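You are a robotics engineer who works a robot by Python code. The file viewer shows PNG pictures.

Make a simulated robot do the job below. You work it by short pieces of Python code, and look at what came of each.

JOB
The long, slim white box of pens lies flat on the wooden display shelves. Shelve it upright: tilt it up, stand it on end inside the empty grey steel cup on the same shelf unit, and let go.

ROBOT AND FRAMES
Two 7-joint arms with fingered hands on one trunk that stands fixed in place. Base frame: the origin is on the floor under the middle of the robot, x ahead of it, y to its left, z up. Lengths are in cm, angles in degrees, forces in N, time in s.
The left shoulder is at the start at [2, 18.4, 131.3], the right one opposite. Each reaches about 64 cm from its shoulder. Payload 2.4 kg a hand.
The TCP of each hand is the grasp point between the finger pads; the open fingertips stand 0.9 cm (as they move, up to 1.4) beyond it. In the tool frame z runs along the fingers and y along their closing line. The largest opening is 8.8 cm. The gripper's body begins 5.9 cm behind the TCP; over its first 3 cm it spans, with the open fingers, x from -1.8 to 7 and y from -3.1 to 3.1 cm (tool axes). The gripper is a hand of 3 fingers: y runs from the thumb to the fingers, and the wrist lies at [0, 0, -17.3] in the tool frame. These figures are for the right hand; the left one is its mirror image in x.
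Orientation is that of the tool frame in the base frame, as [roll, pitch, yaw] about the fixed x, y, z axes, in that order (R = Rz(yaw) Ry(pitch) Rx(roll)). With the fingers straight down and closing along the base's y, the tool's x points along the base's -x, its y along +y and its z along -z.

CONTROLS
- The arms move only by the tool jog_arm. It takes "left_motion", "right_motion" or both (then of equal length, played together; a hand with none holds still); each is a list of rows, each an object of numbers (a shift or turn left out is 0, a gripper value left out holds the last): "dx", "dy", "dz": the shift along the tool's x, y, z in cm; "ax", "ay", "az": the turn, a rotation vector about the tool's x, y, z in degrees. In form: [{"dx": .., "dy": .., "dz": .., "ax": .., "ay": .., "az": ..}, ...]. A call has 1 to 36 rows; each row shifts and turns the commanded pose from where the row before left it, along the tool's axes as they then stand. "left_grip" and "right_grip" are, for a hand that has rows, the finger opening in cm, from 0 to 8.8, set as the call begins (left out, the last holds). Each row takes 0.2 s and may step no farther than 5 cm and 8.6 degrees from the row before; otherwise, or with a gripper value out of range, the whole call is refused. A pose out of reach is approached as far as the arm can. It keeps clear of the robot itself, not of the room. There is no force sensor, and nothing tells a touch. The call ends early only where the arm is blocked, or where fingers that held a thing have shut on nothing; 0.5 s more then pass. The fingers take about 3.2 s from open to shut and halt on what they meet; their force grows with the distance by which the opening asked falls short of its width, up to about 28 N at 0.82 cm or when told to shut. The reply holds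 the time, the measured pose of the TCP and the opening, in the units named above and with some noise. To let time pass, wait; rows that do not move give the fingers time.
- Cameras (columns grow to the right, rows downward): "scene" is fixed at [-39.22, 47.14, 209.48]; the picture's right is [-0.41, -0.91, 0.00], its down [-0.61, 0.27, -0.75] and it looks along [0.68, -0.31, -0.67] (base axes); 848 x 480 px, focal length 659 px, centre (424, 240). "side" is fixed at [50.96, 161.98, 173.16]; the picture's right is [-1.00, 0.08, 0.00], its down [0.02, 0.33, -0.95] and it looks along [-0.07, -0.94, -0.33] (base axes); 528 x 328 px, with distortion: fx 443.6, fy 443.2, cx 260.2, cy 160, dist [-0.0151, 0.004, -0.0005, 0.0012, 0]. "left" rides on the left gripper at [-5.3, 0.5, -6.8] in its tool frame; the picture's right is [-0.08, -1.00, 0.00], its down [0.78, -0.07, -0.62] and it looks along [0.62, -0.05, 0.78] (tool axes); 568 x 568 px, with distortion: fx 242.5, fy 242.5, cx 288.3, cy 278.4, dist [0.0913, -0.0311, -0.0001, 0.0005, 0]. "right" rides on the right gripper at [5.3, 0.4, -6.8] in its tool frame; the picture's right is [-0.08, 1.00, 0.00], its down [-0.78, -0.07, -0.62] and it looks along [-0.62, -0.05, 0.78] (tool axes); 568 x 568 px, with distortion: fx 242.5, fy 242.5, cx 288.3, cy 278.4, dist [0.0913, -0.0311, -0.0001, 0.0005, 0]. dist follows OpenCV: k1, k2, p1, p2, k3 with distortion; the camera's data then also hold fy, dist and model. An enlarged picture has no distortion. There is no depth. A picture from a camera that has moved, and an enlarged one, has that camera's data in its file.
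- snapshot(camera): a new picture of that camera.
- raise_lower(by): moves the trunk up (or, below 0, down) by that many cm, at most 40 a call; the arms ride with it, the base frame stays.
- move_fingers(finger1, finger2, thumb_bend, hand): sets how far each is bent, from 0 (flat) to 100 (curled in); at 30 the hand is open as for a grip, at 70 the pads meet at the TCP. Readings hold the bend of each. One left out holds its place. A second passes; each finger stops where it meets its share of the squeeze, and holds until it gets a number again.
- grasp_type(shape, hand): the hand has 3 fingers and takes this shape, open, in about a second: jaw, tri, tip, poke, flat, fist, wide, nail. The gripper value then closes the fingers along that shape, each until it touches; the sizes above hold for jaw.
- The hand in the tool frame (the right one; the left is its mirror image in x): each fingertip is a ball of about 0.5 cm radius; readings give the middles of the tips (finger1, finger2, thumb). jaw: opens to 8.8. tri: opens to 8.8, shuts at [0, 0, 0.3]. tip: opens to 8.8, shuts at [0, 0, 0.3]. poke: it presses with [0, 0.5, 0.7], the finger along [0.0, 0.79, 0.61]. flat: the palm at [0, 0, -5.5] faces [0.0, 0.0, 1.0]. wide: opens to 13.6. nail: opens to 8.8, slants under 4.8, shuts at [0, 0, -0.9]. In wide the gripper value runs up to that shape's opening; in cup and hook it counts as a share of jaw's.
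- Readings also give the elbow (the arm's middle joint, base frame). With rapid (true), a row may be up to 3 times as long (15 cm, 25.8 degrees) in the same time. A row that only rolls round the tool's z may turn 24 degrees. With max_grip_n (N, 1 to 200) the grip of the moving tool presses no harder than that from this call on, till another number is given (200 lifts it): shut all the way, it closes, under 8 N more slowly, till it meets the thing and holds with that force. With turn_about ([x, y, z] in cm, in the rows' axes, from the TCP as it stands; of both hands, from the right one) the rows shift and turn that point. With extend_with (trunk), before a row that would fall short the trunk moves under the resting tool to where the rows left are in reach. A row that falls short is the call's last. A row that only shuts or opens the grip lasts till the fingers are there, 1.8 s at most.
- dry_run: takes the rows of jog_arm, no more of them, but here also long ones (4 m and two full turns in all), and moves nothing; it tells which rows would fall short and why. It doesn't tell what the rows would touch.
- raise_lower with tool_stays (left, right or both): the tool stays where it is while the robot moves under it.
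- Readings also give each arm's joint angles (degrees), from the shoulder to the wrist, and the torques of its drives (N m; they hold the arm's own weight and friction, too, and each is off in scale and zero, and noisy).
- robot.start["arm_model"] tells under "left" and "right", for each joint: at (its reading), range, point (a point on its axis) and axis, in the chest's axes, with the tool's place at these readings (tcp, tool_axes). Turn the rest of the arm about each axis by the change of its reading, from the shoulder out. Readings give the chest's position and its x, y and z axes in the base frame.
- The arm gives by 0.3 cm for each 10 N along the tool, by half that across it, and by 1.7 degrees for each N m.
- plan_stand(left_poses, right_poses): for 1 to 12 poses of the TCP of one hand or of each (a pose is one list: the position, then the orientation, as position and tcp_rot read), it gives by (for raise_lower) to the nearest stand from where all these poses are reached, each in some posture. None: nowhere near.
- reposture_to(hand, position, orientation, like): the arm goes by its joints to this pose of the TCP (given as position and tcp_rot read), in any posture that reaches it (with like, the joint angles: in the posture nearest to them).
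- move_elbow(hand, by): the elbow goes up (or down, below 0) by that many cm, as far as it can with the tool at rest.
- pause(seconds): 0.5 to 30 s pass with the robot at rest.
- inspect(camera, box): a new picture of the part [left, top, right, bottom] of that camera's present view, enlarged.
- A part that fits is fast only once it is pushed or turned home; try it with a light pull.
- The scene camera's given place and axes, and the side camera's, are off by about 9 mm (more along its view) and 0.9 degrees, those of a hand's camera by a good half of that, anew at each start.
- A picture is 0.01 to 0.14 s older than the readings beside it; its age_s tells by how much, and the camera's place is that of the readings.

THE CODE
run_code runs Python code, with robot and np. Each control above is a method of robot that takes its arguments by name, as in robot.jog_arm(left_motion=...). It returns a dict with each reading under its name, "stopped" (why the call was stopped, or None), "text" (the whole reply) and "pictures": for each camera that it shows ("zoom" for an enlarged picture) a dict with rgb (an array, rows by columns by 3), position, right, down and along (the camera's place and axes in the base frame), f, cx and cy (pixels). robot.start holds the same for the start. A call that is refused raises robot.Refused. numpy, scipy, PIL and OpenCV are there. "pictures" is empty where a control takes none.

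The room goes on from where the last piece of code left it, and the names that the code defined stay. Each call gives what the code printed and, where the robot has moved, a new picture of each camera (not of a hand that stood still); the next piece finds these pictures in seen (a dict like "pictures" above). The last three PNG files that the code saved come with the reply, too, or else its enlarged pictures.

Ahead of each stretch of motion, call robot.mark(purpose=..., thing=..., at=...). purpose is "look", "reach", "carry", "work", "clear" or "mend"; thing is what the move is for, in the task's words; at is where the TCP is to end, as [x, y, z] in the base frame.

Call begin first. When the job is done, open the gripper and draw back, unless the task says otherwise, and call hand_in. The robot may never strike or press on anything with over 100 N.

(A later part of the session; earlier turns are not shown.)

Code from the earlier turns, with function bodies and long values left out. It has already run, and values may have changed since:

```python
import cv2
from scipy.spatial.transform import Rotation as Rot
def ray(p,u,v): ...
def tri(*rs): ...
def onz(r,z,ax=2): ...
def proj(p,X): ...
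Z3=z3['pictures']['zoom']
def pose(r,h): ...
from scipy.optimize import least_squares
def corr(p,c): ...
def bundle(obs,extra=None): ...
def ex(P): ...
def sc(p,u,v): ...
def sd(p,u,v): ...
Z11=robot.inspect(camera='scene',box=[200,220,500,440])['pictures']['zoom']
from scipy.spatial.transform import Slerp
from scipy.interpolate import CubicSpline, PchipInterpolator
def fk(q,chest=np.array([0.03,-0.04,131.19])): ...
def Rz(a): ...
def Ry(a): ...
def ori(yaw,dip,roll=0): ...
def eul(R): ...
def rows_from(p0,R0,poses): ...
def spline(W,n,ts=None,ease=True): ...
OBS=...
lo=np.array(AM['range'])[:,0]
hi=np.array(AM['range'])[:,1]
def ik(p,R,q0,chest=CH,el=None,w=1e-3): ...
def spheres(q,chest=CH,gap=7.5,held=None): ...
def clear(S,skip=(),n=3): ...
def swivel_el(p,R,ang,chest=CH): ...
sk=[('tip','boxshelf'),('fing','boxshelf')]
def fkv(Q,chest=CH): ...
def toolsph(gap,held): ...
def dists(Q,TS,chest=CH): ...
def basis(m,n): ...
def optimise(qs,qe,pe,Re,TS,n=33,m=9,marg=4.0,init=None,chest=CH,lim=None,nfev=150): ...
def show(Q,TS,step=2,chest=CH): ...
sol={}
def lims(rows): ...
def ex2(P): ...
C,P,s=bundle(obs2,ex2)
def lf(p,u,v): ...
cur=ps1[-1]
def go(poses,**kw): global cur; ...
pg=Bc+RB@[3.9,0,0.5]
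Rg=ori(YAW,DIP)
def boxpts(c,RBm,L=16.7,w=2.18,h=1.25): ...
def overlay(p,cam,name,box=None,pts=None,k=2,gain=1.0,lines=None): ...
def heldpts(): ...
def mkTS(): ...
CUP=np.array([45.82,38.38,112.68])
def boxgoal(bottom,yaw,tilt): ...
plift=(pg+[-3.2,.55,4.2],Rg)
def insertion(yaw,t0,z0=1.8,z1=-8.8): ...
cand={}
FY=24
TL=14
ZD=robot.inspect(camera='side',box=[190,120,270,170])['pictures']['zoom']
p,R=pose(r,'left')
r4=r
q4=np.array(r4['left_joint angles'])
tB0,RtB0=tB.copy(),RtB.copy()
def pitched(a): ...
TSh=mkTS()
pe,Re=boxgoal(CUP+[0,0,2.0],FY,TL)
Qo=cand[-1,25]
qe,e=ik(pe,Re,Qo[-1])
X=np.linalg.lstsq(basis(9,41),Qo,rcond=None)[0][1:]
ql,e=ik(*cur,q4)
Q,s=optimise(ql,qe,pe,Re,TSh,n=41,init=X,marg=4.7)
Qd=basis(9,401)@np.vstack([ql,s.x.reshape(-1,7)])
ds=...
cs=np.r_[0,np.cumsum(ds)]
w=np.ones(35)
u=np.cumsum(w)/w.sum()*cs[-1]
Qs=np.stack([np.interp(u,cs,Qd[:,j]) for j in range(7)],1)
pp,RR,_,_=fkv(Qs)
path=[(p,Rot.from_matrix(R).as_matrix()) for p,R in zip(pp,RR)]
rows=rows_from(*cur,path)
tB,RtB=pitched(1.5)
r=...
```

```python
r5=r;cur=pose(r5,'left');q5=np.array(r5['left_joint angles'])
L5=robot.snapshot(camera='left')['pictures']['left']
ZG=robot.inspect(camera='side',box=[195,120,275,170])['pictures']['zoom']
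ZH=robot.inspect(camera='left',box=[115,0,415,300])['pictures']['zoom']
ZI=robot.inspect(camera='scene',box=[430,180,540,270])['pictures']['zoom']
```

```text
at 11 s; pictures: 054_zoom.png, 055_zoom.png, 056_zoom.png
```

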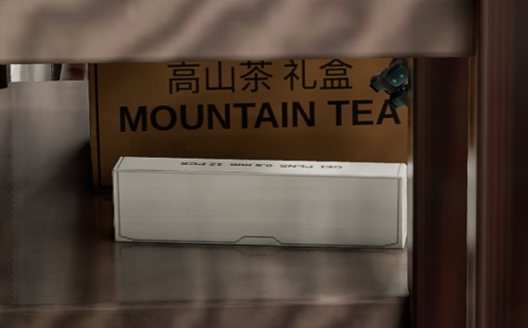

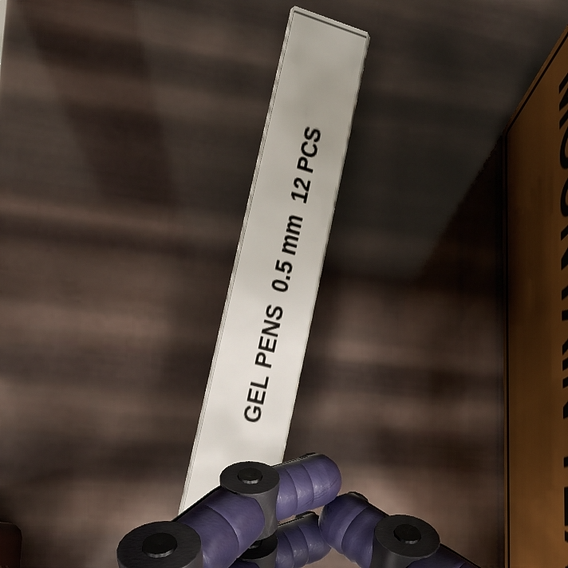

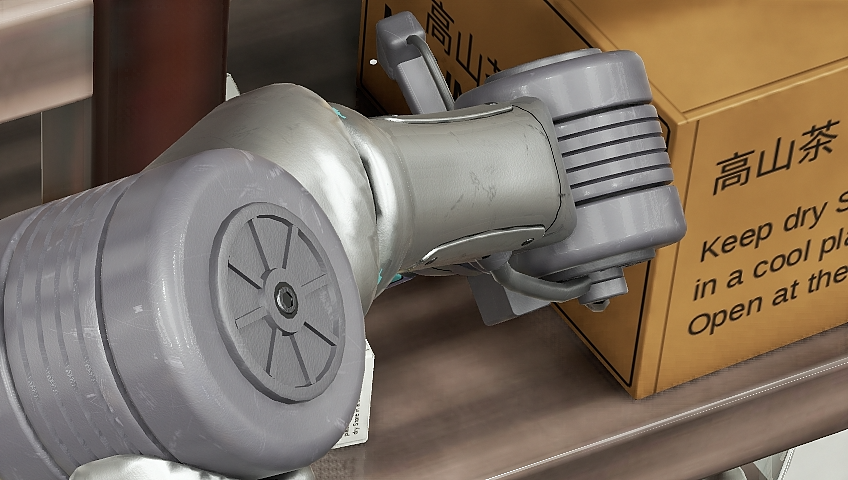

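```python
print('far left top',tri(lf(ZH,294,7),sd(ZG,112,171)),'far right top',tri(lf(ZH,370,33),sd(ZG,121,156),sc(ZI,230,73)))
print('near right bot',onz(sc(ZI,367,441),118.76),'near right top',onz(sc(ZI,375,356),123.1))
zt=123.1
e=np.array([onz(lf(ZH,u,v),zt) for u,v in[(294,7),(185,505),(370,33),(286,455)]]);print(e)
for i in(0,2):d=e[i]-e[i+1];print(np.degrees(np.arctan2(d[1],d[0])))
print('side',[onz(sd(ZG,u,v),y,1) for u,v,y in[(112,171,-.2),(115,240,-.2),(402,178,2),(403,248,2),(407,164,-.5)]])
print('carton',onz(sc(ZI,636,399),118.77),P['cflb'])
p,R=cur;print(np.array(r5['left_fingertips'])@R.T+p)
```

```text
far left top (array([ 56.08,  -0.94, 123.03]), [0.04, 0.04]) far right top (array([ 55.59,  -3.3 , 123.18]), [0.06, 0.07, 0.06])
near right bot [ 39.05  -0.78 118.76] near right top [ 39.01  -0.79 123.1 ]
[[ 55.94  -0.93 123.1 ]
 [ 40.42   1.38 123.1 ]
 [ 55.6   -3.34 123.1 ]
 [ 42.03  -1.37 123.1 ]]
-8.465765541325974
-8.260104931111071
side [array([ 56.08,  -0.2 , 123.29]), array([ 56.05,  -0.2 , 119.08]), array([ 39.41,   2.  , 123.16]), array([ 39.35,   2.  , 118.9 ]), array([ 38.93,  -0.5 , 123.22])]
carton [ 36.83 -10.96 118.77] [ 36.78891386 -11.02173486 118.76770542]
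[[ 40.60399416  -1.63316383 127.50563538]
 [ 39.48510951  -1.75131779 126.51233947]
 [ 39.87451744  -2.45638391 127.23680011]]
at 11 s; pictures: none, as the robot has not moved
```

```python
YAW=-8.4;DIP=46
Bc=np.array([39.21,0.33,120.93]);RB=Rz(YAW);HW,HH=1.225,2.17
pg=Bc+RB@[4.9,0.05,0.17];Rg=ori(YAW,DIP)
qg,e=ik(pg,Rg,q5);print(pg,qg.round(0),clear(spheres(qg,gap=4.8),sk,4))
Wp=np.array([cur[0],Bc+RB@[2.0,0,4.7],pg]);f=PchipInterpolator([0,6,11],Wp)
sl=Slerp([0,6,11],Rot.from_matrix([cur[1],Rg,Rg]))
path=[(f(i),sl(i).as_matrix()) for i in(1,2,3,4,5,6,7.2,8.4,9.5,10.4,11)]
print(np.array([p for p,_ in path]).round(2))
robot.mark(purpose='mend',thing='white box of pens',at=[float(v) for v in pg])
r=go(path,left_grip=4.8)
ZD=robot.inspect(camera='side',box=[195,120,275,170])['pictures']['zoom']
p,R=pose(r,'left');overlay(ZD,'side','o1.png',boxpts(Bc,RB,16.8,HW,HH),np.array(r['left_fingertips'])@R.T+p,k=2,gain=1.3)
```

```text
[ 44.06473858  -0.33634322 121.1       ] [127.   4.  49.  96.  75.  44.   5.] [(3.1, 'fore', 'midpost'), (3.1, 'fore', 'midwall'), (5.0, 'palm', 'boxshelf'), (5.6, 'fore', 'upL')]
[[ 3.9960e+01 -1.6000e+00  1.2713e+02]
 [ 4.0110e+01 -1.0700e+00  1.2697e+02]
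 [ 4.0320e+01 -6.2000e-01  1.2672e+02]
 [ 4.0580e+01 -2.7000e-01  1.2640e+02]
 [ 4.0880e+01 -4.0000e-02  1.2603e+02]
 [ 4.1190e+01  4.0000e-02  1.2563e+02]
 [ 4.1660e+01  3.0000e-02  1.2495e+02]
 [ 4.2300e+01 -0.0000e+00  1.2395e+02]
 [ 4.3000e+01 -9.0000e-02  1.2283e+02]
 [ 4.3630e+01 -2.2000e-01  1.2181e+02]
 [ 4.4060e+01 -3.4000e-01  1.2110e+02]]
time: 13.3
left_position: [44.19, -0.33, 121.17]
left_tcp_rot: [179.9, 44.0, 171.5]
left_finger_gap: 4.71
left_shape: jaw
left_bend: [49.0, 48.0, 49.0]
left_fingertips: [[-0.82, 2.94, 0.22], [0.85, 2.91, 0.25], [0.05, -3.06, 0.31]]
left_joint angles: [127.5, 3.8, 48.5, 95.9, 75.2, 43.9, 4.3]
left_joint torques: [7.65, 1.46, 2.04, -1.3, -0.15, 0.04, -0.01]
left_elbow: [22.21, 17.94, 144.34]
left joints allow a turn about the tool's z of: [180.0, -230.0]
trunk travel left (down, up): [-52.5, 30.5]
chest position: [0.03, -0.08, 131.18]
chest axes: [[1.0, 0.0, -0.0002], [0.0, 1.0, 0.0], [0.0002, 0.0, 1.0]]
stopped None cmd [ 44.06  -0.34 121.1 ] [180.   44.  171.6]
at 13 s; pictures: scene, left, side, o1.png
```

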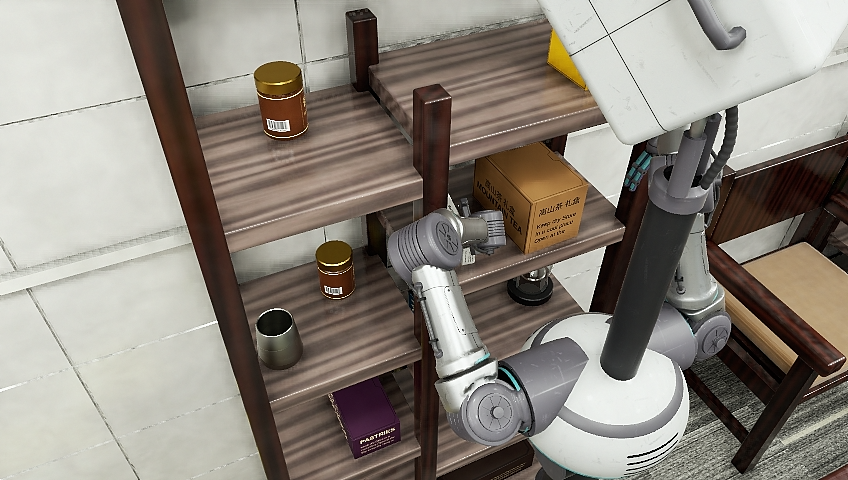

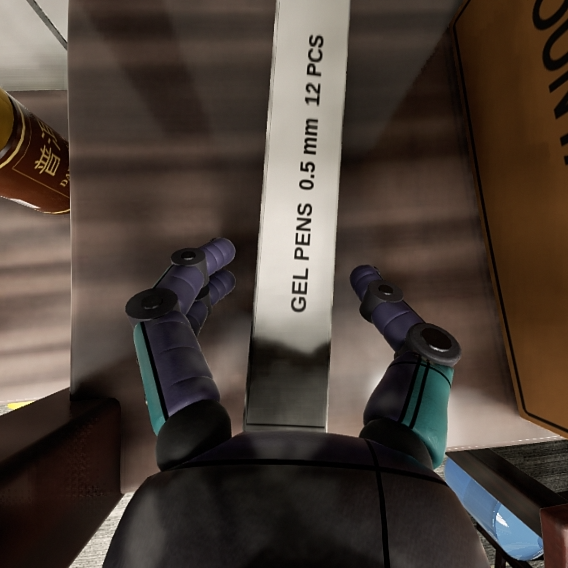

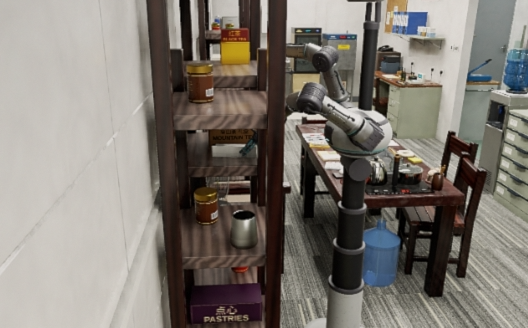

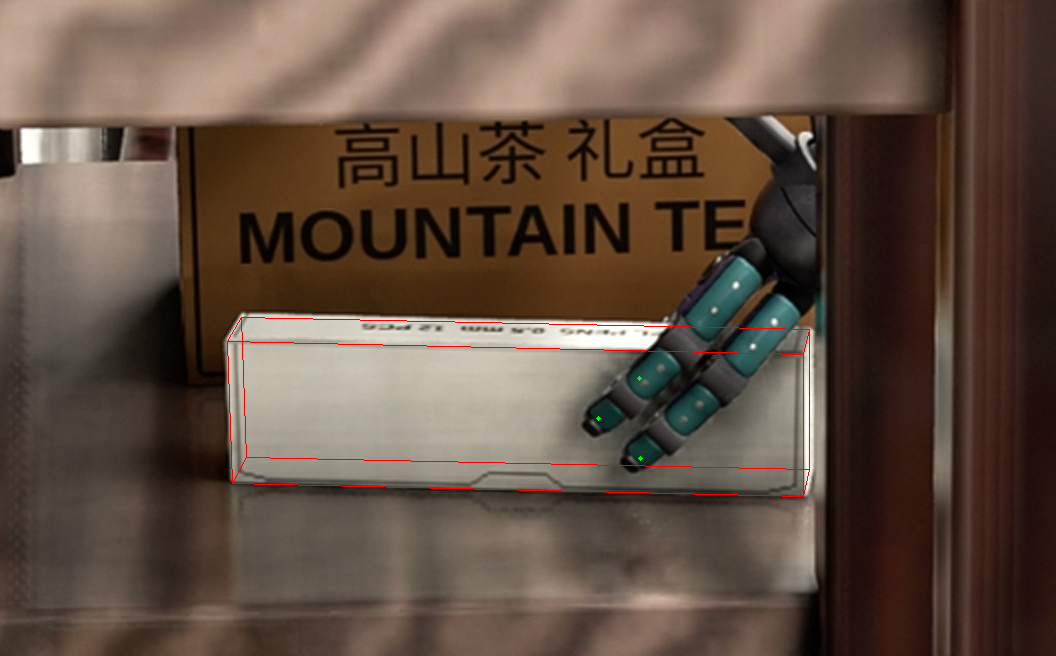

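```python
def go(poses,**kw):
    global cur
    rows=rows_from(*cur,poses)
    t=robot.dry_run(left_motion=rows)['text']
    assert t.startswith('every'),t
    r=robot.jog_arm(left_motion=rows,**kw);cur=poses[-1] if not r['stopped'] else pose(r,'left')
    print('\n'.join(l for l in r['text'].split('\n') if not l.startswith(('right','chest a','trunk','left_shape'))));print('stopped',r['stopped'],'cmd',cur[0].round(2),eul(cur[1]).round(1))
    return r
r6=go([cur],left_grip=0,max_grip_n=22)
p6,R6=pose(r6,'left');tB=R6.T@(Bc-p6);RtB=R6.T@RB;tB0,RtB0=tB.copy(),RtB.copy()
if 1.7<r6['left_finger_gap']<2.6:
    robot.mark(purpose='carry',thing='white box of pens',at=[float(v) for v in boxgoal(CUP+[0,0,-8.7],FY,0)[0]])
    r=go([(pg+np.array(o),Rg) for o in([0,0,.5],[-.2,-.05,1.6],[-.6,-.2,2.9],[-1.3,-.45,4.1],[-2.2,-.7,5])])
ZD=robot.inspect(camera='side',box=[195,120,275,170])['pictures']['zoom']
p,R=pose(r,'left');overlay(ZD,'side','o1.png',boxpts(p+R@tB,R@RtB,16.8,HW,HH),np.array(r['left_fingertips'])@R.T+p,k=2,gain=1.3)
```

```text
time: 15.1
left_position: [44.22, -0.32, 121.12]
left_tcp_rot: [179.8, 44.0, 171.5]
left_finger_gap: 2.21
left_bend: [60.0, 61.0, 61.0]
left_fingertips: [[-0.81, 1.58, 0.34], [0.8, 1.52, 0.33], [-0.01, -1.51, 0.19]]
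left_joint angles: [127.4, 3.7, 48.5, 95.9, 75.1, 43.9, 4.3]
left_joint torques: [7.43, 1.14, 2.17, -1.6, -0.18, 0.05, -0.02]
left_elbow: [22.12, 18.35, 144.24]
left joints allow a turn about the tool's z of: [180.0, -230.0]
chest position: [0.03, -0.07, 131.18]
stopped None cmd [ 44.06  -0.34 121.1 ] [180.   44.  171.6]
time: 16.5
left_position: [41.93, -0.86, 126.15]
left_tcp_rot: [179.8, 44.1, 171.4]
left_finger_gap: 2.18
left_bend: [60.0, 60.0, 61.0]
left_fingertips: [[-0.81, 1.58, 0.34], [0.8, 1.52, 0.33], [-0.01, -1.51, 0.19]]
left_joint angles: [135.5, 5.8, 53.7, 99.1, 85.0, 48.3, -1.6]
left_joint torques: [6.62, 1.83, 2.13, -2.05, -0.21, 0.0, -0.01]
left_elbow: [19.76, 18.73, 147.22]
left joints allow a turn about the tool's z of: [170.0, -180.0]
chest position: [0.02, -0.08, 131.18]
stopped None cmd [ 41.86  -1.04 126.1 ] [180.   44.  171.6]
at 17 s; pictures: scene, left, side, o1.png
```

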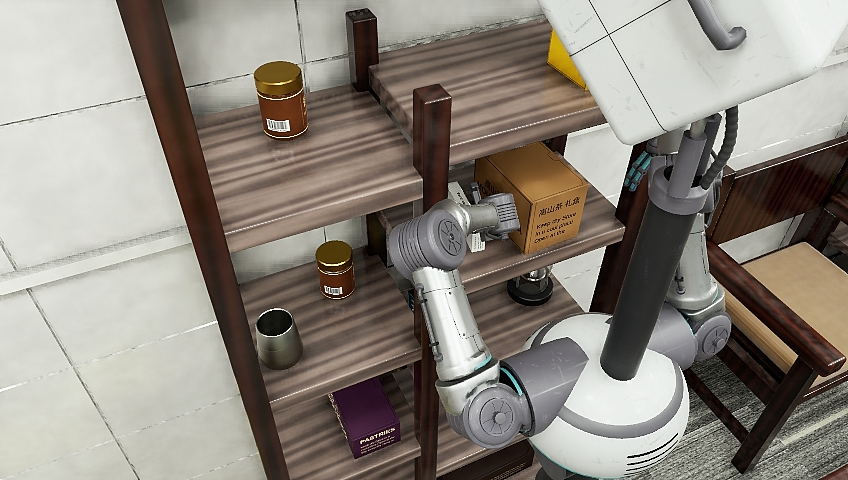

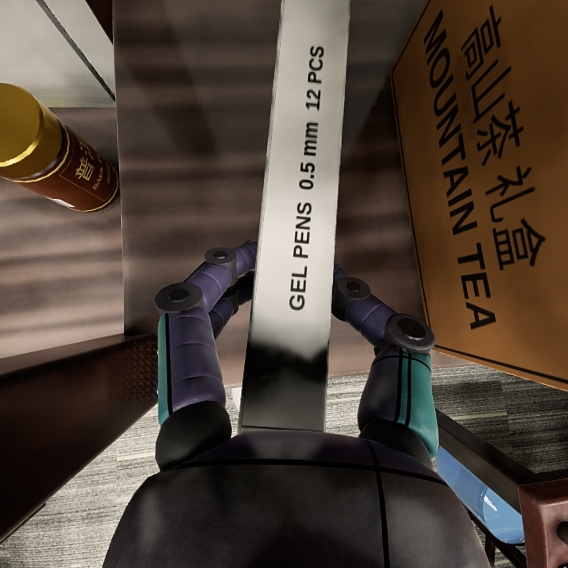

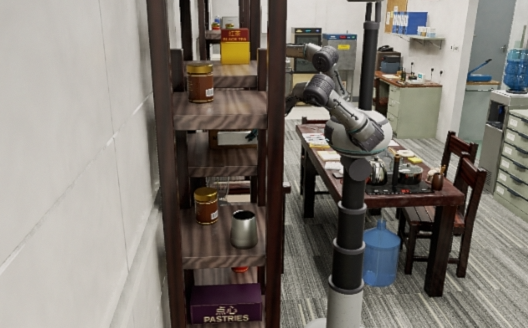

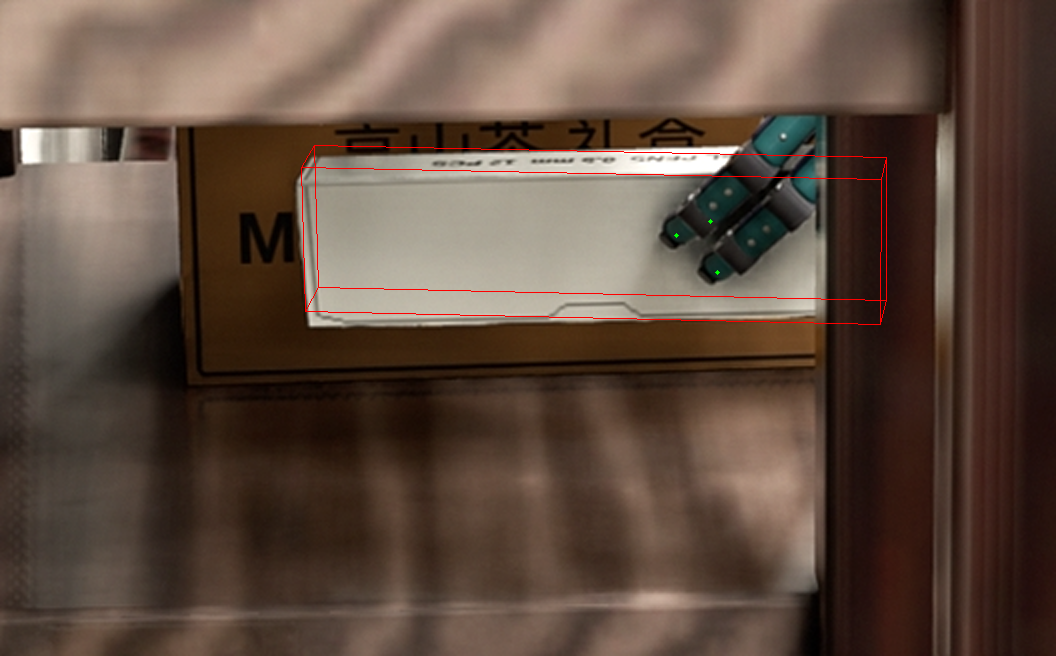

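```python
r7=r;q7=np.array(r7['left_joint angles'])
def heldpts():return [tB+RtB@[l,w,h] for l in np.linspace(0,16.8,8) for w in(-HW,HW) for h in(-HH,HH)]
tB,RtB=pitched(1.0);TSh=mkTS();TL=13
pe,Re=boxgoal(CUP+[0,0,2.0],FY,TL)
Qo=cand[-1,25];qe,e=ik(pe,Re,Qo[-1])
X=np.linalg.lstsq(basis(9,39),Qo[2:],rcond=None)[0][1:]
ql,e=ik(*cur,q7)
Q,s=optimise(ql,qe,pe,Re,TSh,n=41,init=X,marg=4.7)
Qd=basis(9,401)@np.vstack([ql,s.x.reshape(-1,7)])
pp,RR,_,_=fkv(Qd)
ds=np.hypot(np.linalg.norm(np.diff(pp,axis=0),axis=1)/4.0,np.degrees((Rot.from_matrix(RR[:-1]).inv()*Rot.from_matrix(RR[1:])).magnitude())/8.2)
cs=np.r_[0,np.cumsum(ds)];print(cs[-1])
w=np.ones(36);w[:3]=[.3,.6,.85];w[-4:]=[.85,.65,.45,.22];u=np.cumsum(w)/w.sum()*cs[-1]
Qs=np.stack([np.interp(u,cs,Qd[:,j]) for j in range(7)],1)
pp,RR,_,_=fkv(Qs);path=[(p,Rot.from_matrix(R).as_matrix()) for p,R in zip(pp,RR)];path[-1]=(pe,Re)
show(Qs,TSh,3);rows=rows_from(*cur,path);print(lims(rows))
dm=dict(zip(OBS,dists(Qd,TSh)[0].min(0).round(1).tolist()));print(dm)
if lims(rows)[1]<8.6 and dm['cup']>1.2 and min(v for k,v in dm.items() if k!='cup')>3:
    r=go(path)
    ZE=robot.inspect(camera='side',box=[190,140,310,245])['pictures']['zoom']
    ZF=robot.inspect(camera='scene',box=[220,230,360,370])['pictures']['zoom']
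```

```text
31.9511475007775
0 [ 41.3  -1.2 126.3] [ 0.68 -0.1  -0.73] [136.   6.  55. 100.  86.  49.   0.] midpost 4.8 15.1
3 [ 36.2  -2.5 128.7] [ 0.61 -0.11 -0.79] [139.   8.  64. 104.  96.  58.  12.] carton 4.7 11.7
6 [ 30.8  -3.1 131.2] [ 0.49 -0.19 -0.85] [140.  14.  75. 109. 106.  64.  27.] midpost 4.8 8.2
9 [ 27.   -2.3 132.4] [ 0.33 -0.32 -0.89] [138.  23.  82. 114. 115.  64.  41.] boxshelf 4.6 7.0
12 [ 24.6  -0.  133.1] [ 0.21 -0.45 -0.87] [135.  34.  87. 120. 122.  63.  55.] midpost 4.7 6.8
15 [ 24.8   5.  132.7] [ 0.2  -0.5  -0.84] [129.  49.  90. 126. 122.  66.  69.] midpost 5.6 7.5
18 [ 26.8  11.1 131.6] [ 0.3  -0.48 -0.82] [125.  63.  92. 129. 116.  71.  80.] midpost 4.8 11.1
21 [ 29.5  16.9 130.7] [ 0.45 -0.41 -0.79] [123.  74.  91. 130. 107.  73.  90.] midpost 4.6 15.9
24 [ 32.6  22.  129.3] [ 0.61 -0.28 -0.74] [119.  81.  90. 130.  93.  71. 102.] upL 5.6 19.2
27 [ 36.   26.8 127.9] [ 0.74 -0.1  -0.67] [113.  84.  88. 128.  75.  67. 118.] upL 4.8 21.6
30 [ 39.5  31.8 126.9] [ 0.79  0.11 -0.6 ] [108.  82.  86. 121.  59.  65. 136.] cup 3.1 24.7
33 [ 42.5  36.  126.3] [ 0.78  0.29 -0.55] [104.  78.  85. 112.  47.  66. 152.] cup 1.7 27.8
(np.float64(2.353107162229901), np.float64(7.616821923941388))
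{'midpost': 4.5, 'leftpost': 3.6, 'rightpost': 28.1, 'boxshelf': 4.6, 'upR': 5.0, 'upL': 4.2, 'cupshelf': 10.7, 'carton': 4.7, 'jar': 12.3, 'cup': 1.5, 'midwall': 4.5}
time: 24.2
left_position: [43.33, 37.08, 126.01]
left_tcp_rot: [-179.7, -57.9, 23.8]
left_finger_gap: 2.2
left_bend: [61.0, 61.0, 60.0]
left_fingertips: [[-0.81, 1.58, 0.34], [0.8, 1.52, 0.33], [-0.01, -1.51, 0.19]]
left_joint angles: [133.9, 72.1, 47.3, 108.9, 46.9, 58.9, 163.6]
left_joint torques: [5.33, -3.16, 3.52, -0.28, -0.25, -0.07, -0.06]
left_elbow: [9.74, 40.61, 136.18]
left joints allow a turn about the tool's z of: [360.0, -10.0]
chest position: [0.04, -0.05, 131.19]
stopped None cmd [ 43.28  37.15 126.09] [180.  -58.   23.9]
at 24 s; pictures: scene, left, side, 069_zoom.png, 070_zoom.png
```

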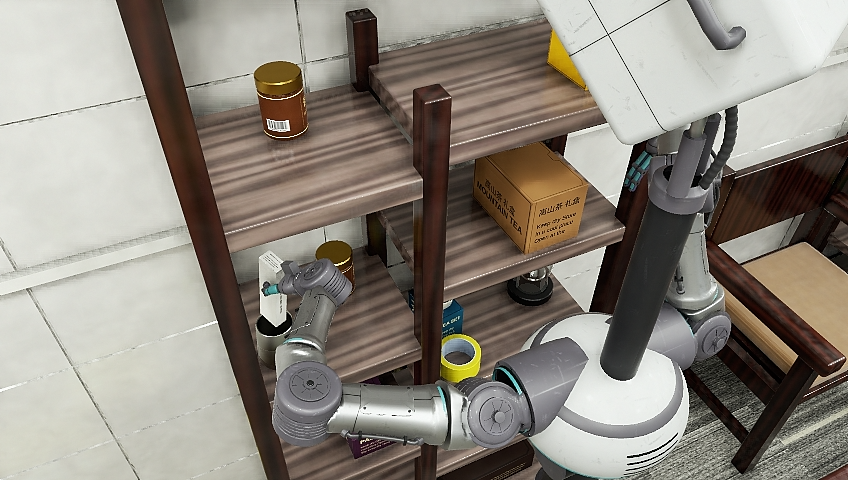

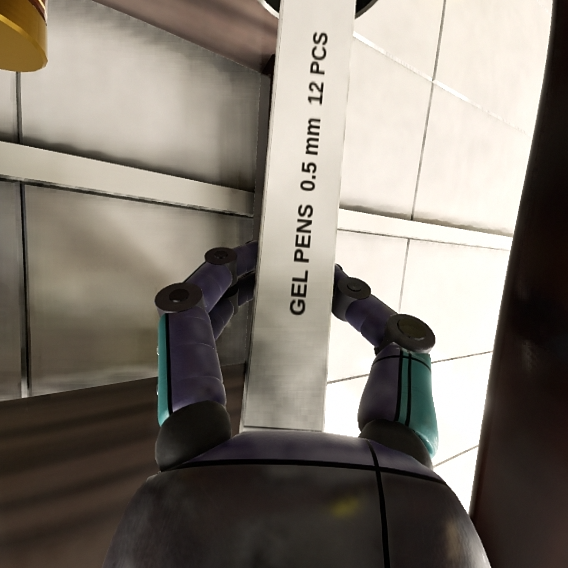

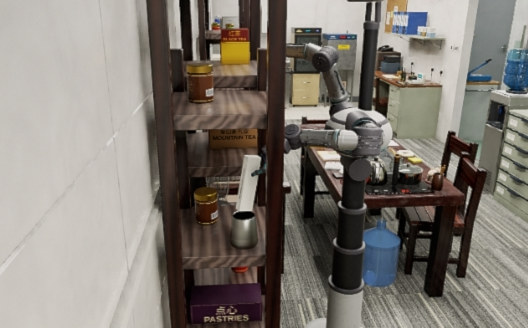

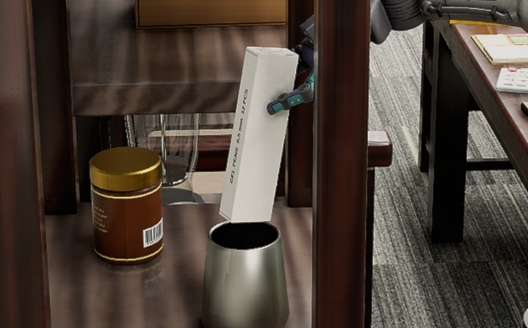

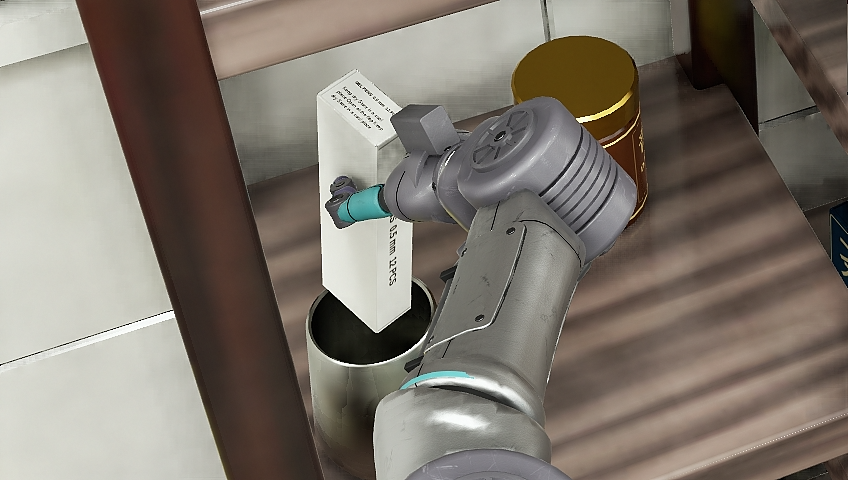

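```python
r8=r;p8,R8=pose(r8,'left');q8=np.array(r8['left_joint angles']);L8=seen['left']
bp=boxpts(p8+R8@tB,R8@RtB,16.8,HW,HH)
ZE2=robot.inspect(camera='side',box=[205,148,285,228])['pictures']['zoom']
ZF2=robot.inspect(camera='scene',box=[230,245,330,345])['pictures']['zoom']
print(np.c_[proj(corr(ZE2,C['side']),bp),proj(corr(ZF2,C['scene']),bp)].round(1))
th=np.linspace(0,2*np.pi,24);rim=CUP+3.45*np.c_[np.cos(th),np.sin(th),0*th]
overlay(ZE2,'side','o1.png',bp,rim,k=3);overlay(ZF2,'scene','o2.png',bp,rim,k=2)
```

```text
[[283.5  39.2 323.8  69.9]
 [335.2  42.9 405.8 146. ]
 [267.9  29.8 378.3  33.8]
 [319.1  33.6 460.  108.6]
 [239.9 258.4 329.5 323.6]
 [291.  258.4 403.  394.5]
 [225.4 246.  378.4 288.4]
 [275.9 246.2 451.6 358.2]]
at 24 s; pictures: o1.png, o2.png
```

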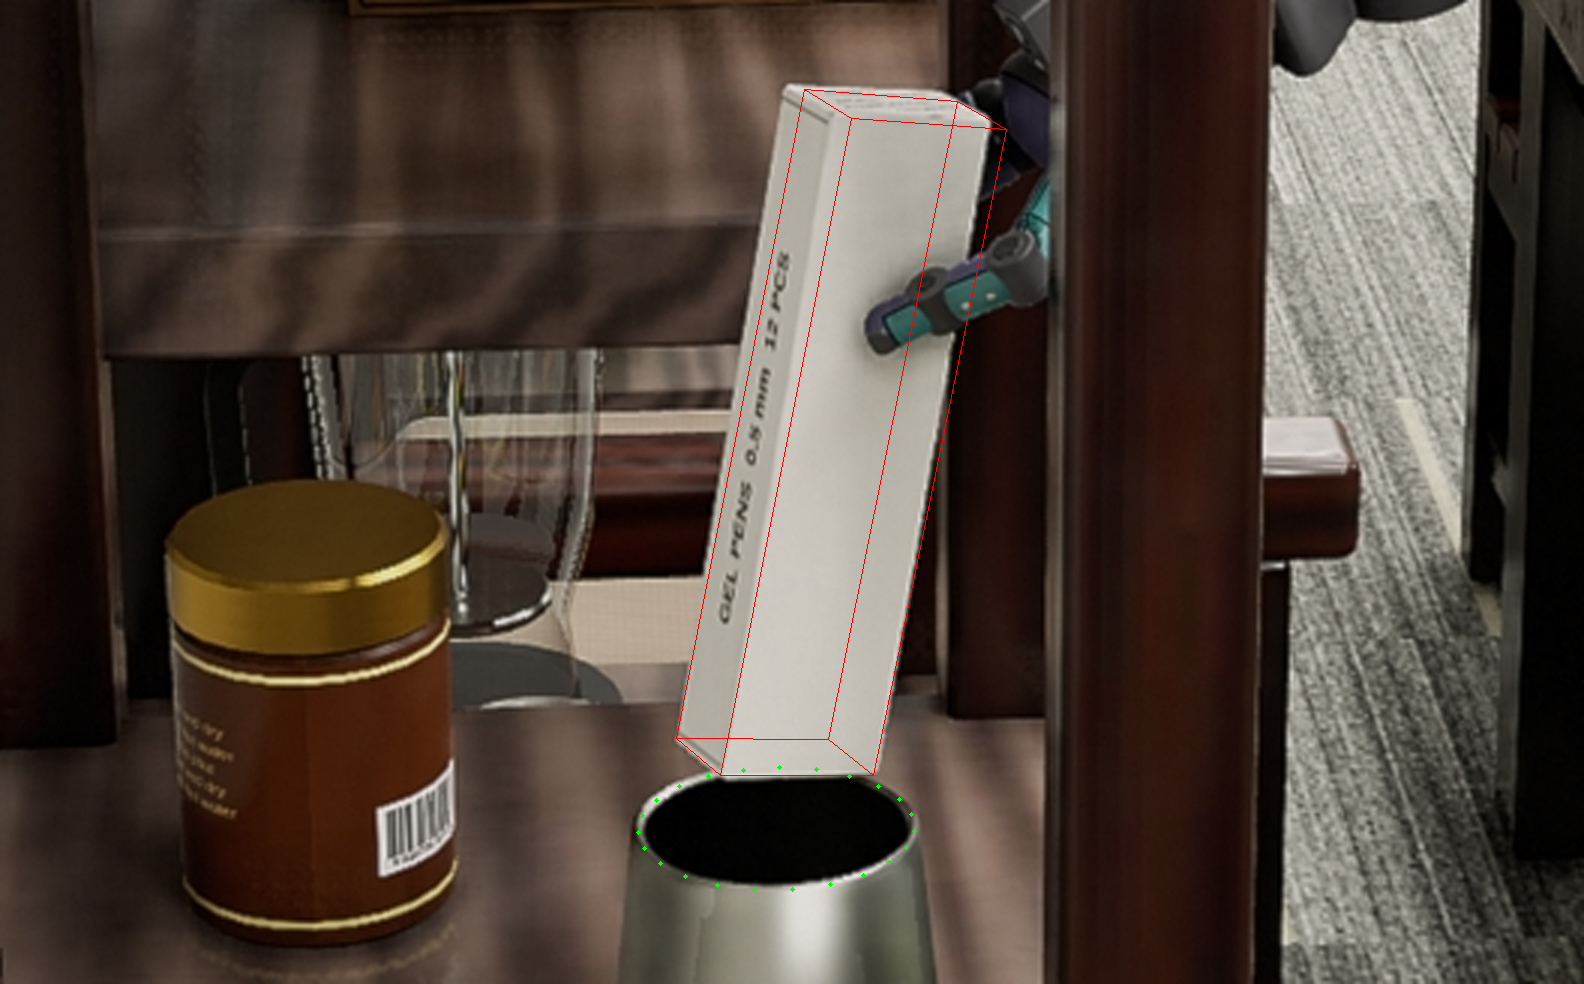

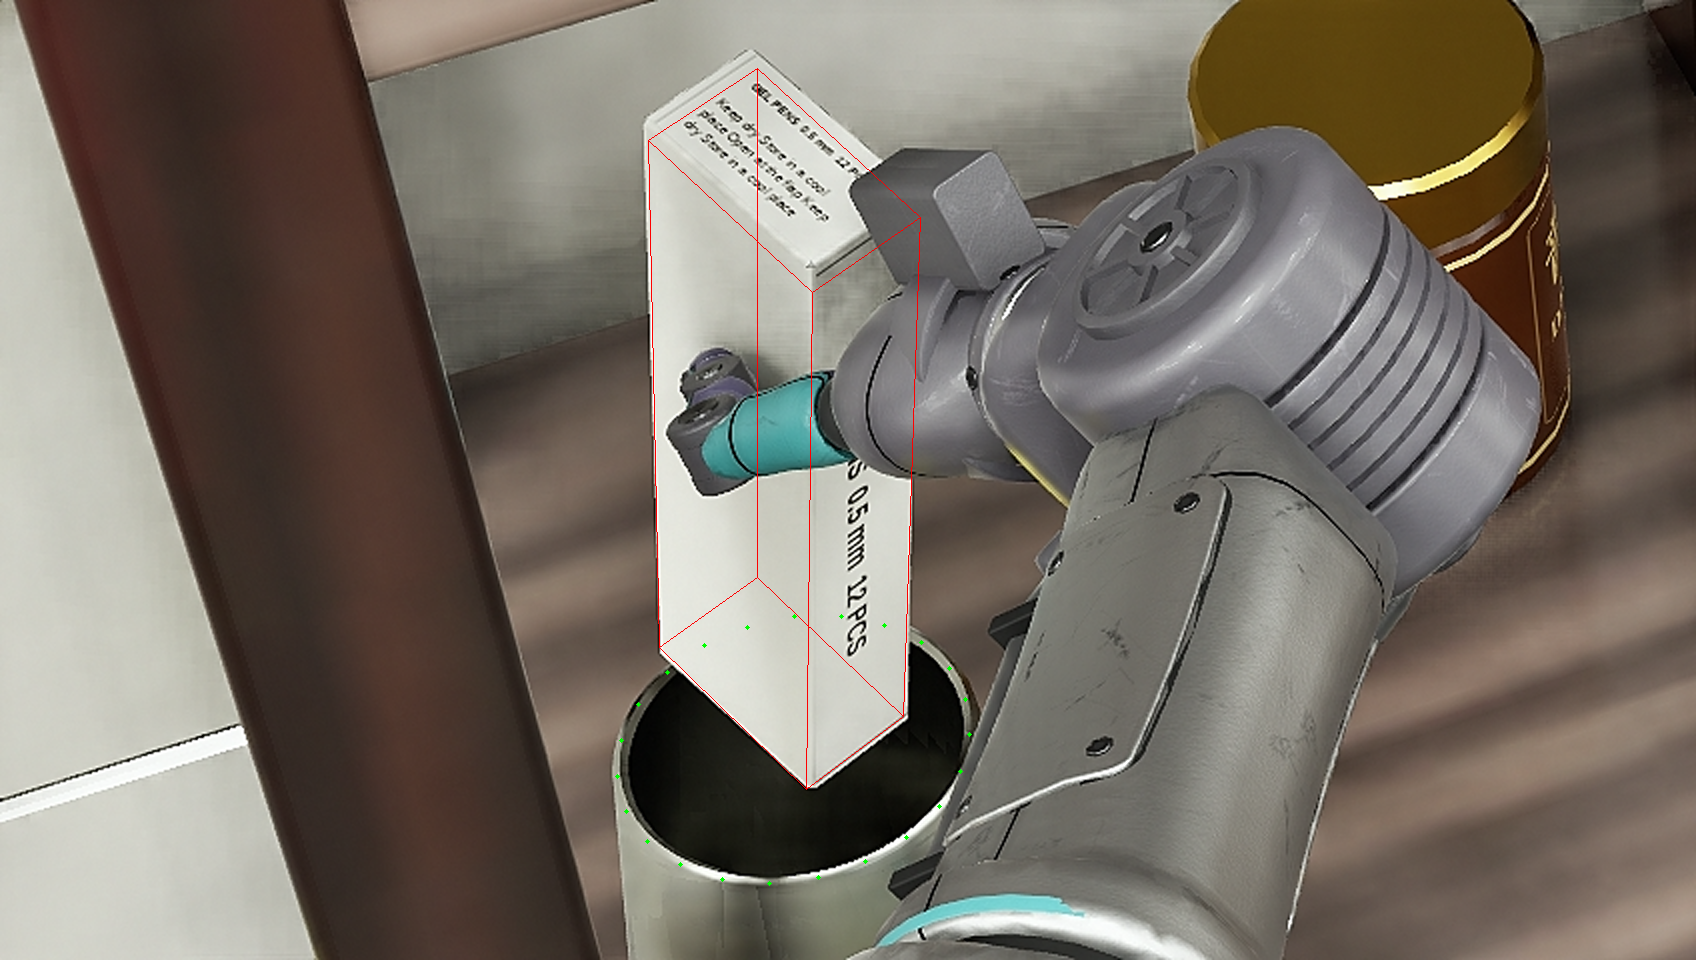

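```python
def fitbox(ob,c0,Rb0):
    def f(x):
        b=boxpts(c0+x[:3],Rot.from_rotvec(x[3:6]).as_matrix()@Rb0,x[6],x[7],x[8])
        return np.concatenate([(proj(corr(p,C[c]),b[i])[0]-np.array([u,v])) for c,p,i,u,v in ob])
    s=least_squares(f,[0,0,0,0,0,0,16.8,HW,HH]);x=s.x
    return c0+x[:3],Rot.from_rotvec(x[3:6]).as_matrix()@Rb0,x[6:],s.fun
ob=[('side',ZE2,i,u/3,v/3) for i,u,v in[(0,832,113),(1,991,121),(2,785,84),(3,940,91),(4,721,778),(5,877,776),(6,675,741)]]+[('scene',ZF2,i,u/2,v/2) for i,u,v in[(0,644,120),(1,811,265),(2,752,48),(4,659,652),(5,810,792),(7,908,718)]]
c,Rb,dim,res=fitbox(ob,p8+R8@tB,R8@RtB);bot=c+Rb[:,0]*dim[0]
print(bot,Rz(-FY)@Rb[:,0],dim,np.abs(res).max())
print('cup shelf z',onz(sc(Z11,250,398),35.45,0),onz(sc(Z11,580,279),35.45,0),[onz(sd(Z3,u,v),45.8,1) for u,v in[(121,260),(370,252)]])
RtB=R8.T@Rb;tB=R8.T@(bot-p8)-RtB@[16.8,0,0]
t0=np.degrees(np.arccos(-Rb[2,0]));print(t0)
CUP=np.array([45.82,38.38,112.68]);FY=22
zs=[1.6,.9,0,-1,-2.1,-3.2,-4.3,-5.4,-6.4,-7.2,-7.8,-8.15,-8.35]
path=[]
for z in zs:
    tl=t0*np.clip((z+6)/8,0,1);yw=FY+2*tl/t0
    off=Rz(yw)@[0.6*max(0,-z)*np.tan(np.radians(tl)),0,0]
    path.append(boxgoal(CUP+off+[0,0,z],yw,tl))
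q=q8.copy()
for p,R in path[::3]:
    q,e=ik(p,R,q);print(p.round(2),q.round(0),clear(spheres(q,gap=2.2),(),3))
r=go(path)
ZE=robot.inspect(camera='side',box=[205,172,285,252])['pictures']['zoom']
ZF=robot.inspect(camera='scene',box=[230,275,330,375])['pictures']['zoom']
p,R=pose(r,'left');bp=boxpts(p+R@tB,R@RtB,16.8,HW,HH);print(bp[4:].mean(0))
overlay(ZE,'side','o1.png',bp,rim,k=3);overlay(ZF,'scene','o2.png',bp,rim,k=2)
```

```text
[ 45.79424701  38.31743513 114.5326648 ] [ 0.19845404  0.01838129 -0.97993782] [16.9361546   1.23866742  2.19300202] 1.0632374219649137
cup shelf z [ 35.45  43.45 103.37] [ 35.45  12.22 103.06] [array([ 64.56,  45.8 , 103.24]), array([ 39.73,  45.8 , 102.97])]
11.496231408099428
[ 43.36  37.39 125.78] [134.  73.  47. 108.  48.  57. 162.] [(4.2, 'wrist', 'upL'), (4.4, 'fing', 'leftpost'), (11.7, 'tip', 'cup')]
[ 44.11  37.75 123.33] [130.  71.  46. 104.  51.  53. 161.] [(4.3, 'fing', 'leftpost'), (4.8, 'wrist', 'upL'), (9.2, 'tip', 'cup')]
[ 45.03  38.16 120.15] [125.  67.  45.  97.  56.  48. 158.] [(4.4, 'fing', 'leftpost'), (6.1, 'tip', 'cup'), (6.3, 'wrist', 'upL')]
[ 45.39  38.31 117.28] [120.  65.  44.  94.  57.  44. 159.] [(3.2, 'tip', 'cup'), (4.1, 'palm', 'leftpost'), (8.5, 'wrist', 'upL')]
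[ 45.39  38.31 116.13] [118.  65.  44.  93.  55.  42. 161.] [(2.1, 'tip', 'cup'), (4.1, 'palm', 'leftpost'), (9.6, 'wrist', 'upL')]
time: 27.2
left_position: [45.49, 38.32, 116.18]
left_tcp_rot: [178.5, -46.3, 22.1]
left_finger_gap: 2.14
left_bend: [61.0, 61.0, 61.0]
left_fingertips: [[-0.87, 1.41, 0.35], [0.79, 1.48, 0.32], [0.02, -1.6, 0.26]]
left_joint angles: [118.6, 64.7, 43.7, 93.2, 55.1, 41.8, 161.0]
left_joint torques: [5.6, -2.73, 3.37, -0.52, -0.22, 0.0, 0.01]
left_elbow: [13.34, 39.6, 135.13]
left joints allow a turn about the tool's z of: [360.0, -10.0]
chest position: [0.04, -0.05, 131.19]
stopped None cmd [ 45.39  38.31 116.13] [178.7 -46.4  22.1]
[ 45.89925883  38.34894229 104.38319315]
at 27 s; pictures: scene, left, side, o1.png, o2.png
```

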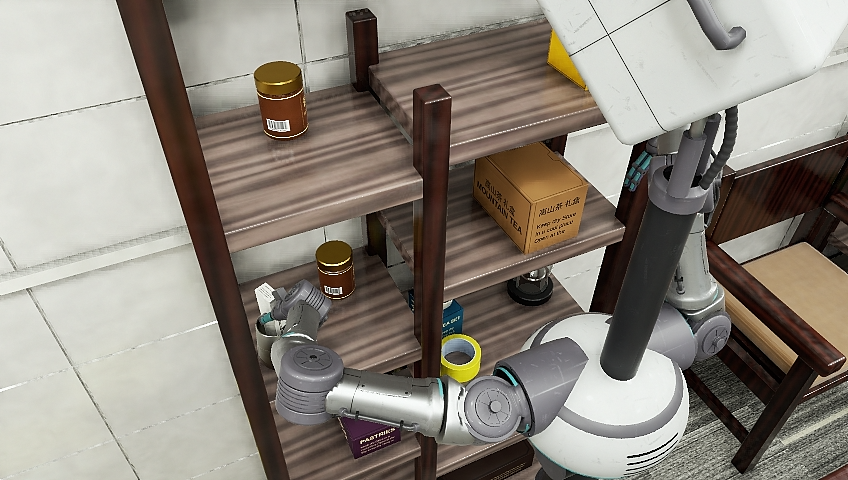

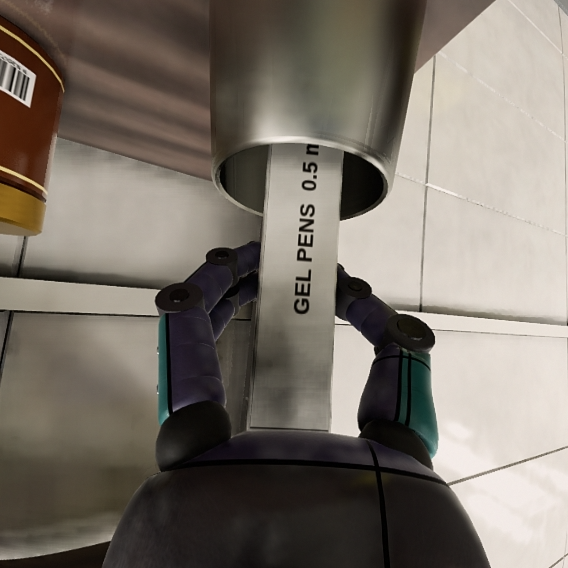

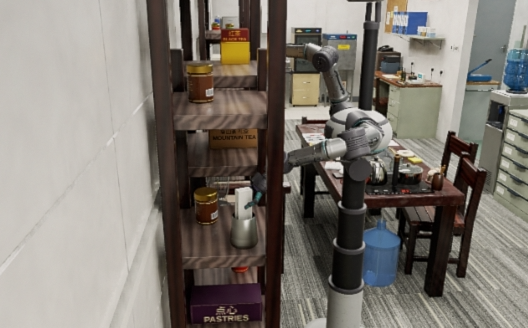

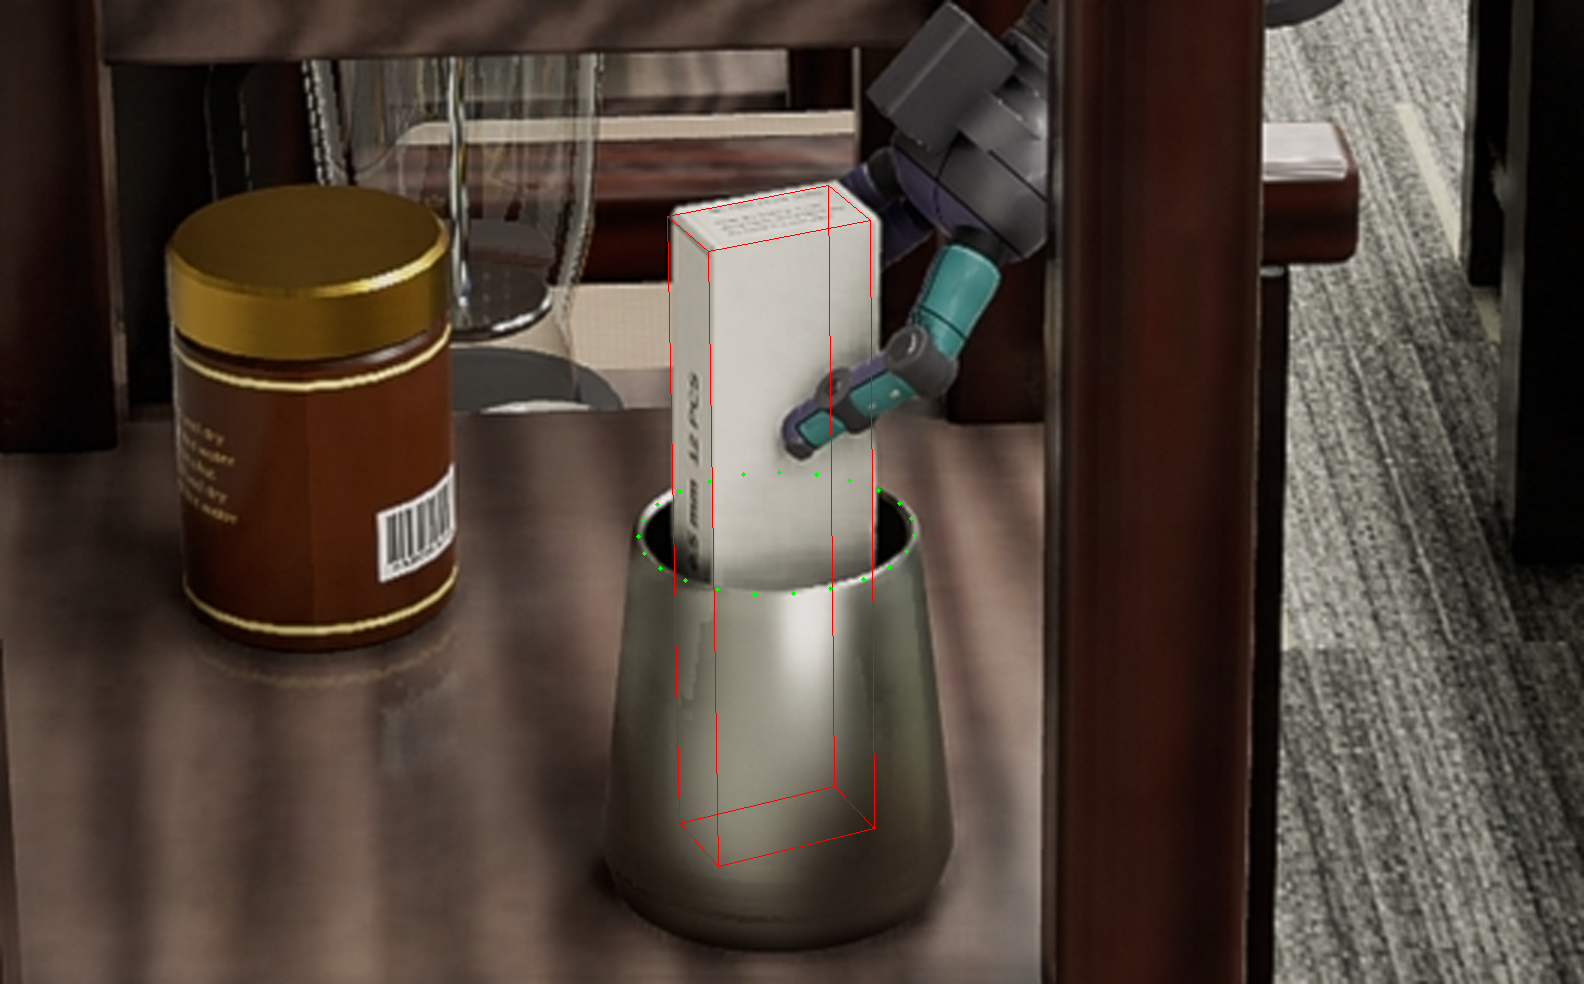

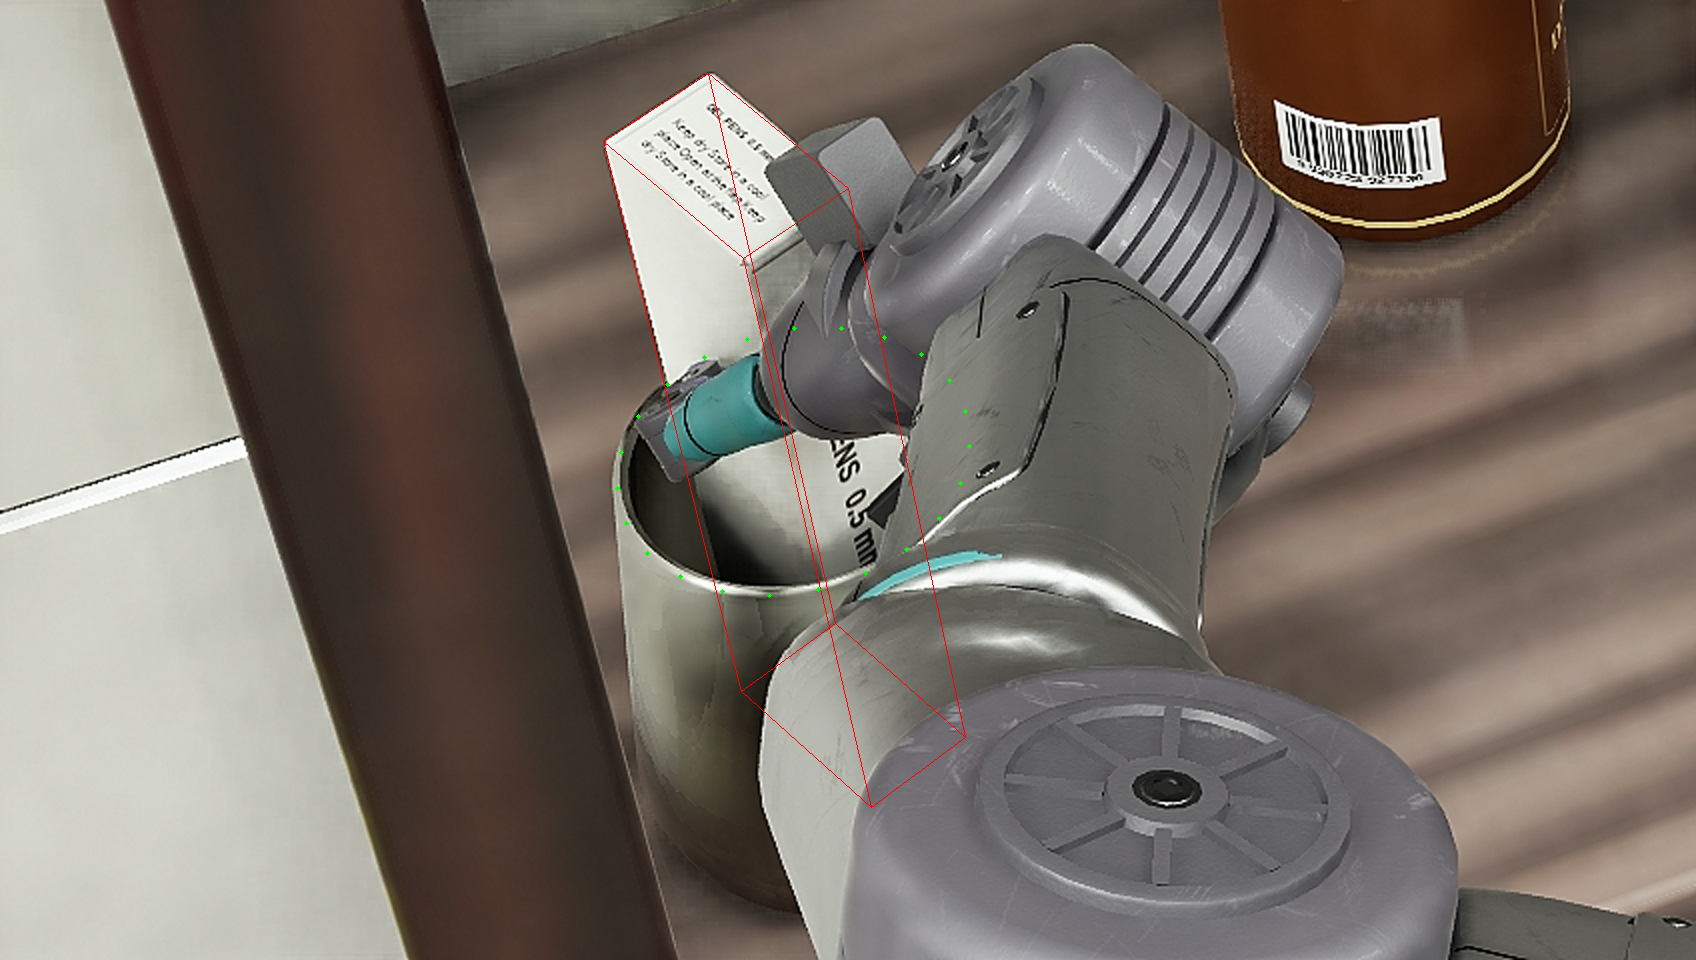

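```python
r9=r;L9=seen['left'];ZE9=ZE
def shift(a,b,box,m=25):
    l,t,rr,bb=box;g=lambda p:cv2.cvtColor(p['rgb'],cv2.COLOR_RGB2GRAY).astype(np.float32)
    A=cv2.resize(g(a)[t:bb,l:rr],None,fx=4,fy=4,interpolation=cv2.INTER_CUBIC);B=cv2.resize(g(b)[t-m:bb+m,l-m:rr+m],None,fx=4,fy=4,interpolation=cv2.INTER_CUBIC)
    _,v,_,loc=cv2.minMaxLoc(cv2.matchTemplate(B,A,cv2.TM_CCOEFF_NORMED));return np.array(loc)/4-m,round(v,2)
pc,Rc=cur
r=go([(pc+[0,0,-d],Rc) for d in(.2,.38,.52,.62)])
ZE=robot.inspect(camera='side',box=[205,172,285,252])['pictures']['zoom']
print('text in hand cam',shift(L9,seen['left'],[285,205,325,320]),'box top in side',shift(ZE9,ZE,[215,55,275,100]),'px/cm',ZE['f']/135,'rim',shift(L9,seen['left'],[205,140,260,215]))
```

```text
time: 28.2
left_position: [45.48, 38.27, 115.41]
left_tcp_rot: [178.5, -46.3, 22.1]
left_finger_gap: 2.11
left_bend: [61.0, 61.0, 61.0]
left_fingertips: [[-0.87, 1.41, 0.35], [0.79, 1.48, 0.32], [-0.01, -1.64, 0.29]]
left_joint angles: [117.4, 64.4, 43.7, 92.9, 53.8, 41.1, 162.3]
left_joint torques: [5.81, -1.69, 3.17, -0.61, -0.18, -0.09, -0.02]
left_elbow: [13.43, 39.29, 134.71]
left joints allow a turn about the tool's z of: [360.0, -10.0]
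chest position: [0.04, -0.06, 131.19]
stopped None cmd [ 45.39  38.31 115.51] [178.7 -46.4  22.1]
text in hand cam (array([0., 0.]), 1.0) box top in side (array([0., 7.]), 0.92) px/cm 13.454074074074073 rim (array([0., 0.]), 1.0)
at 28 s; pictures: scene, left, side, 081_zoom.png
```

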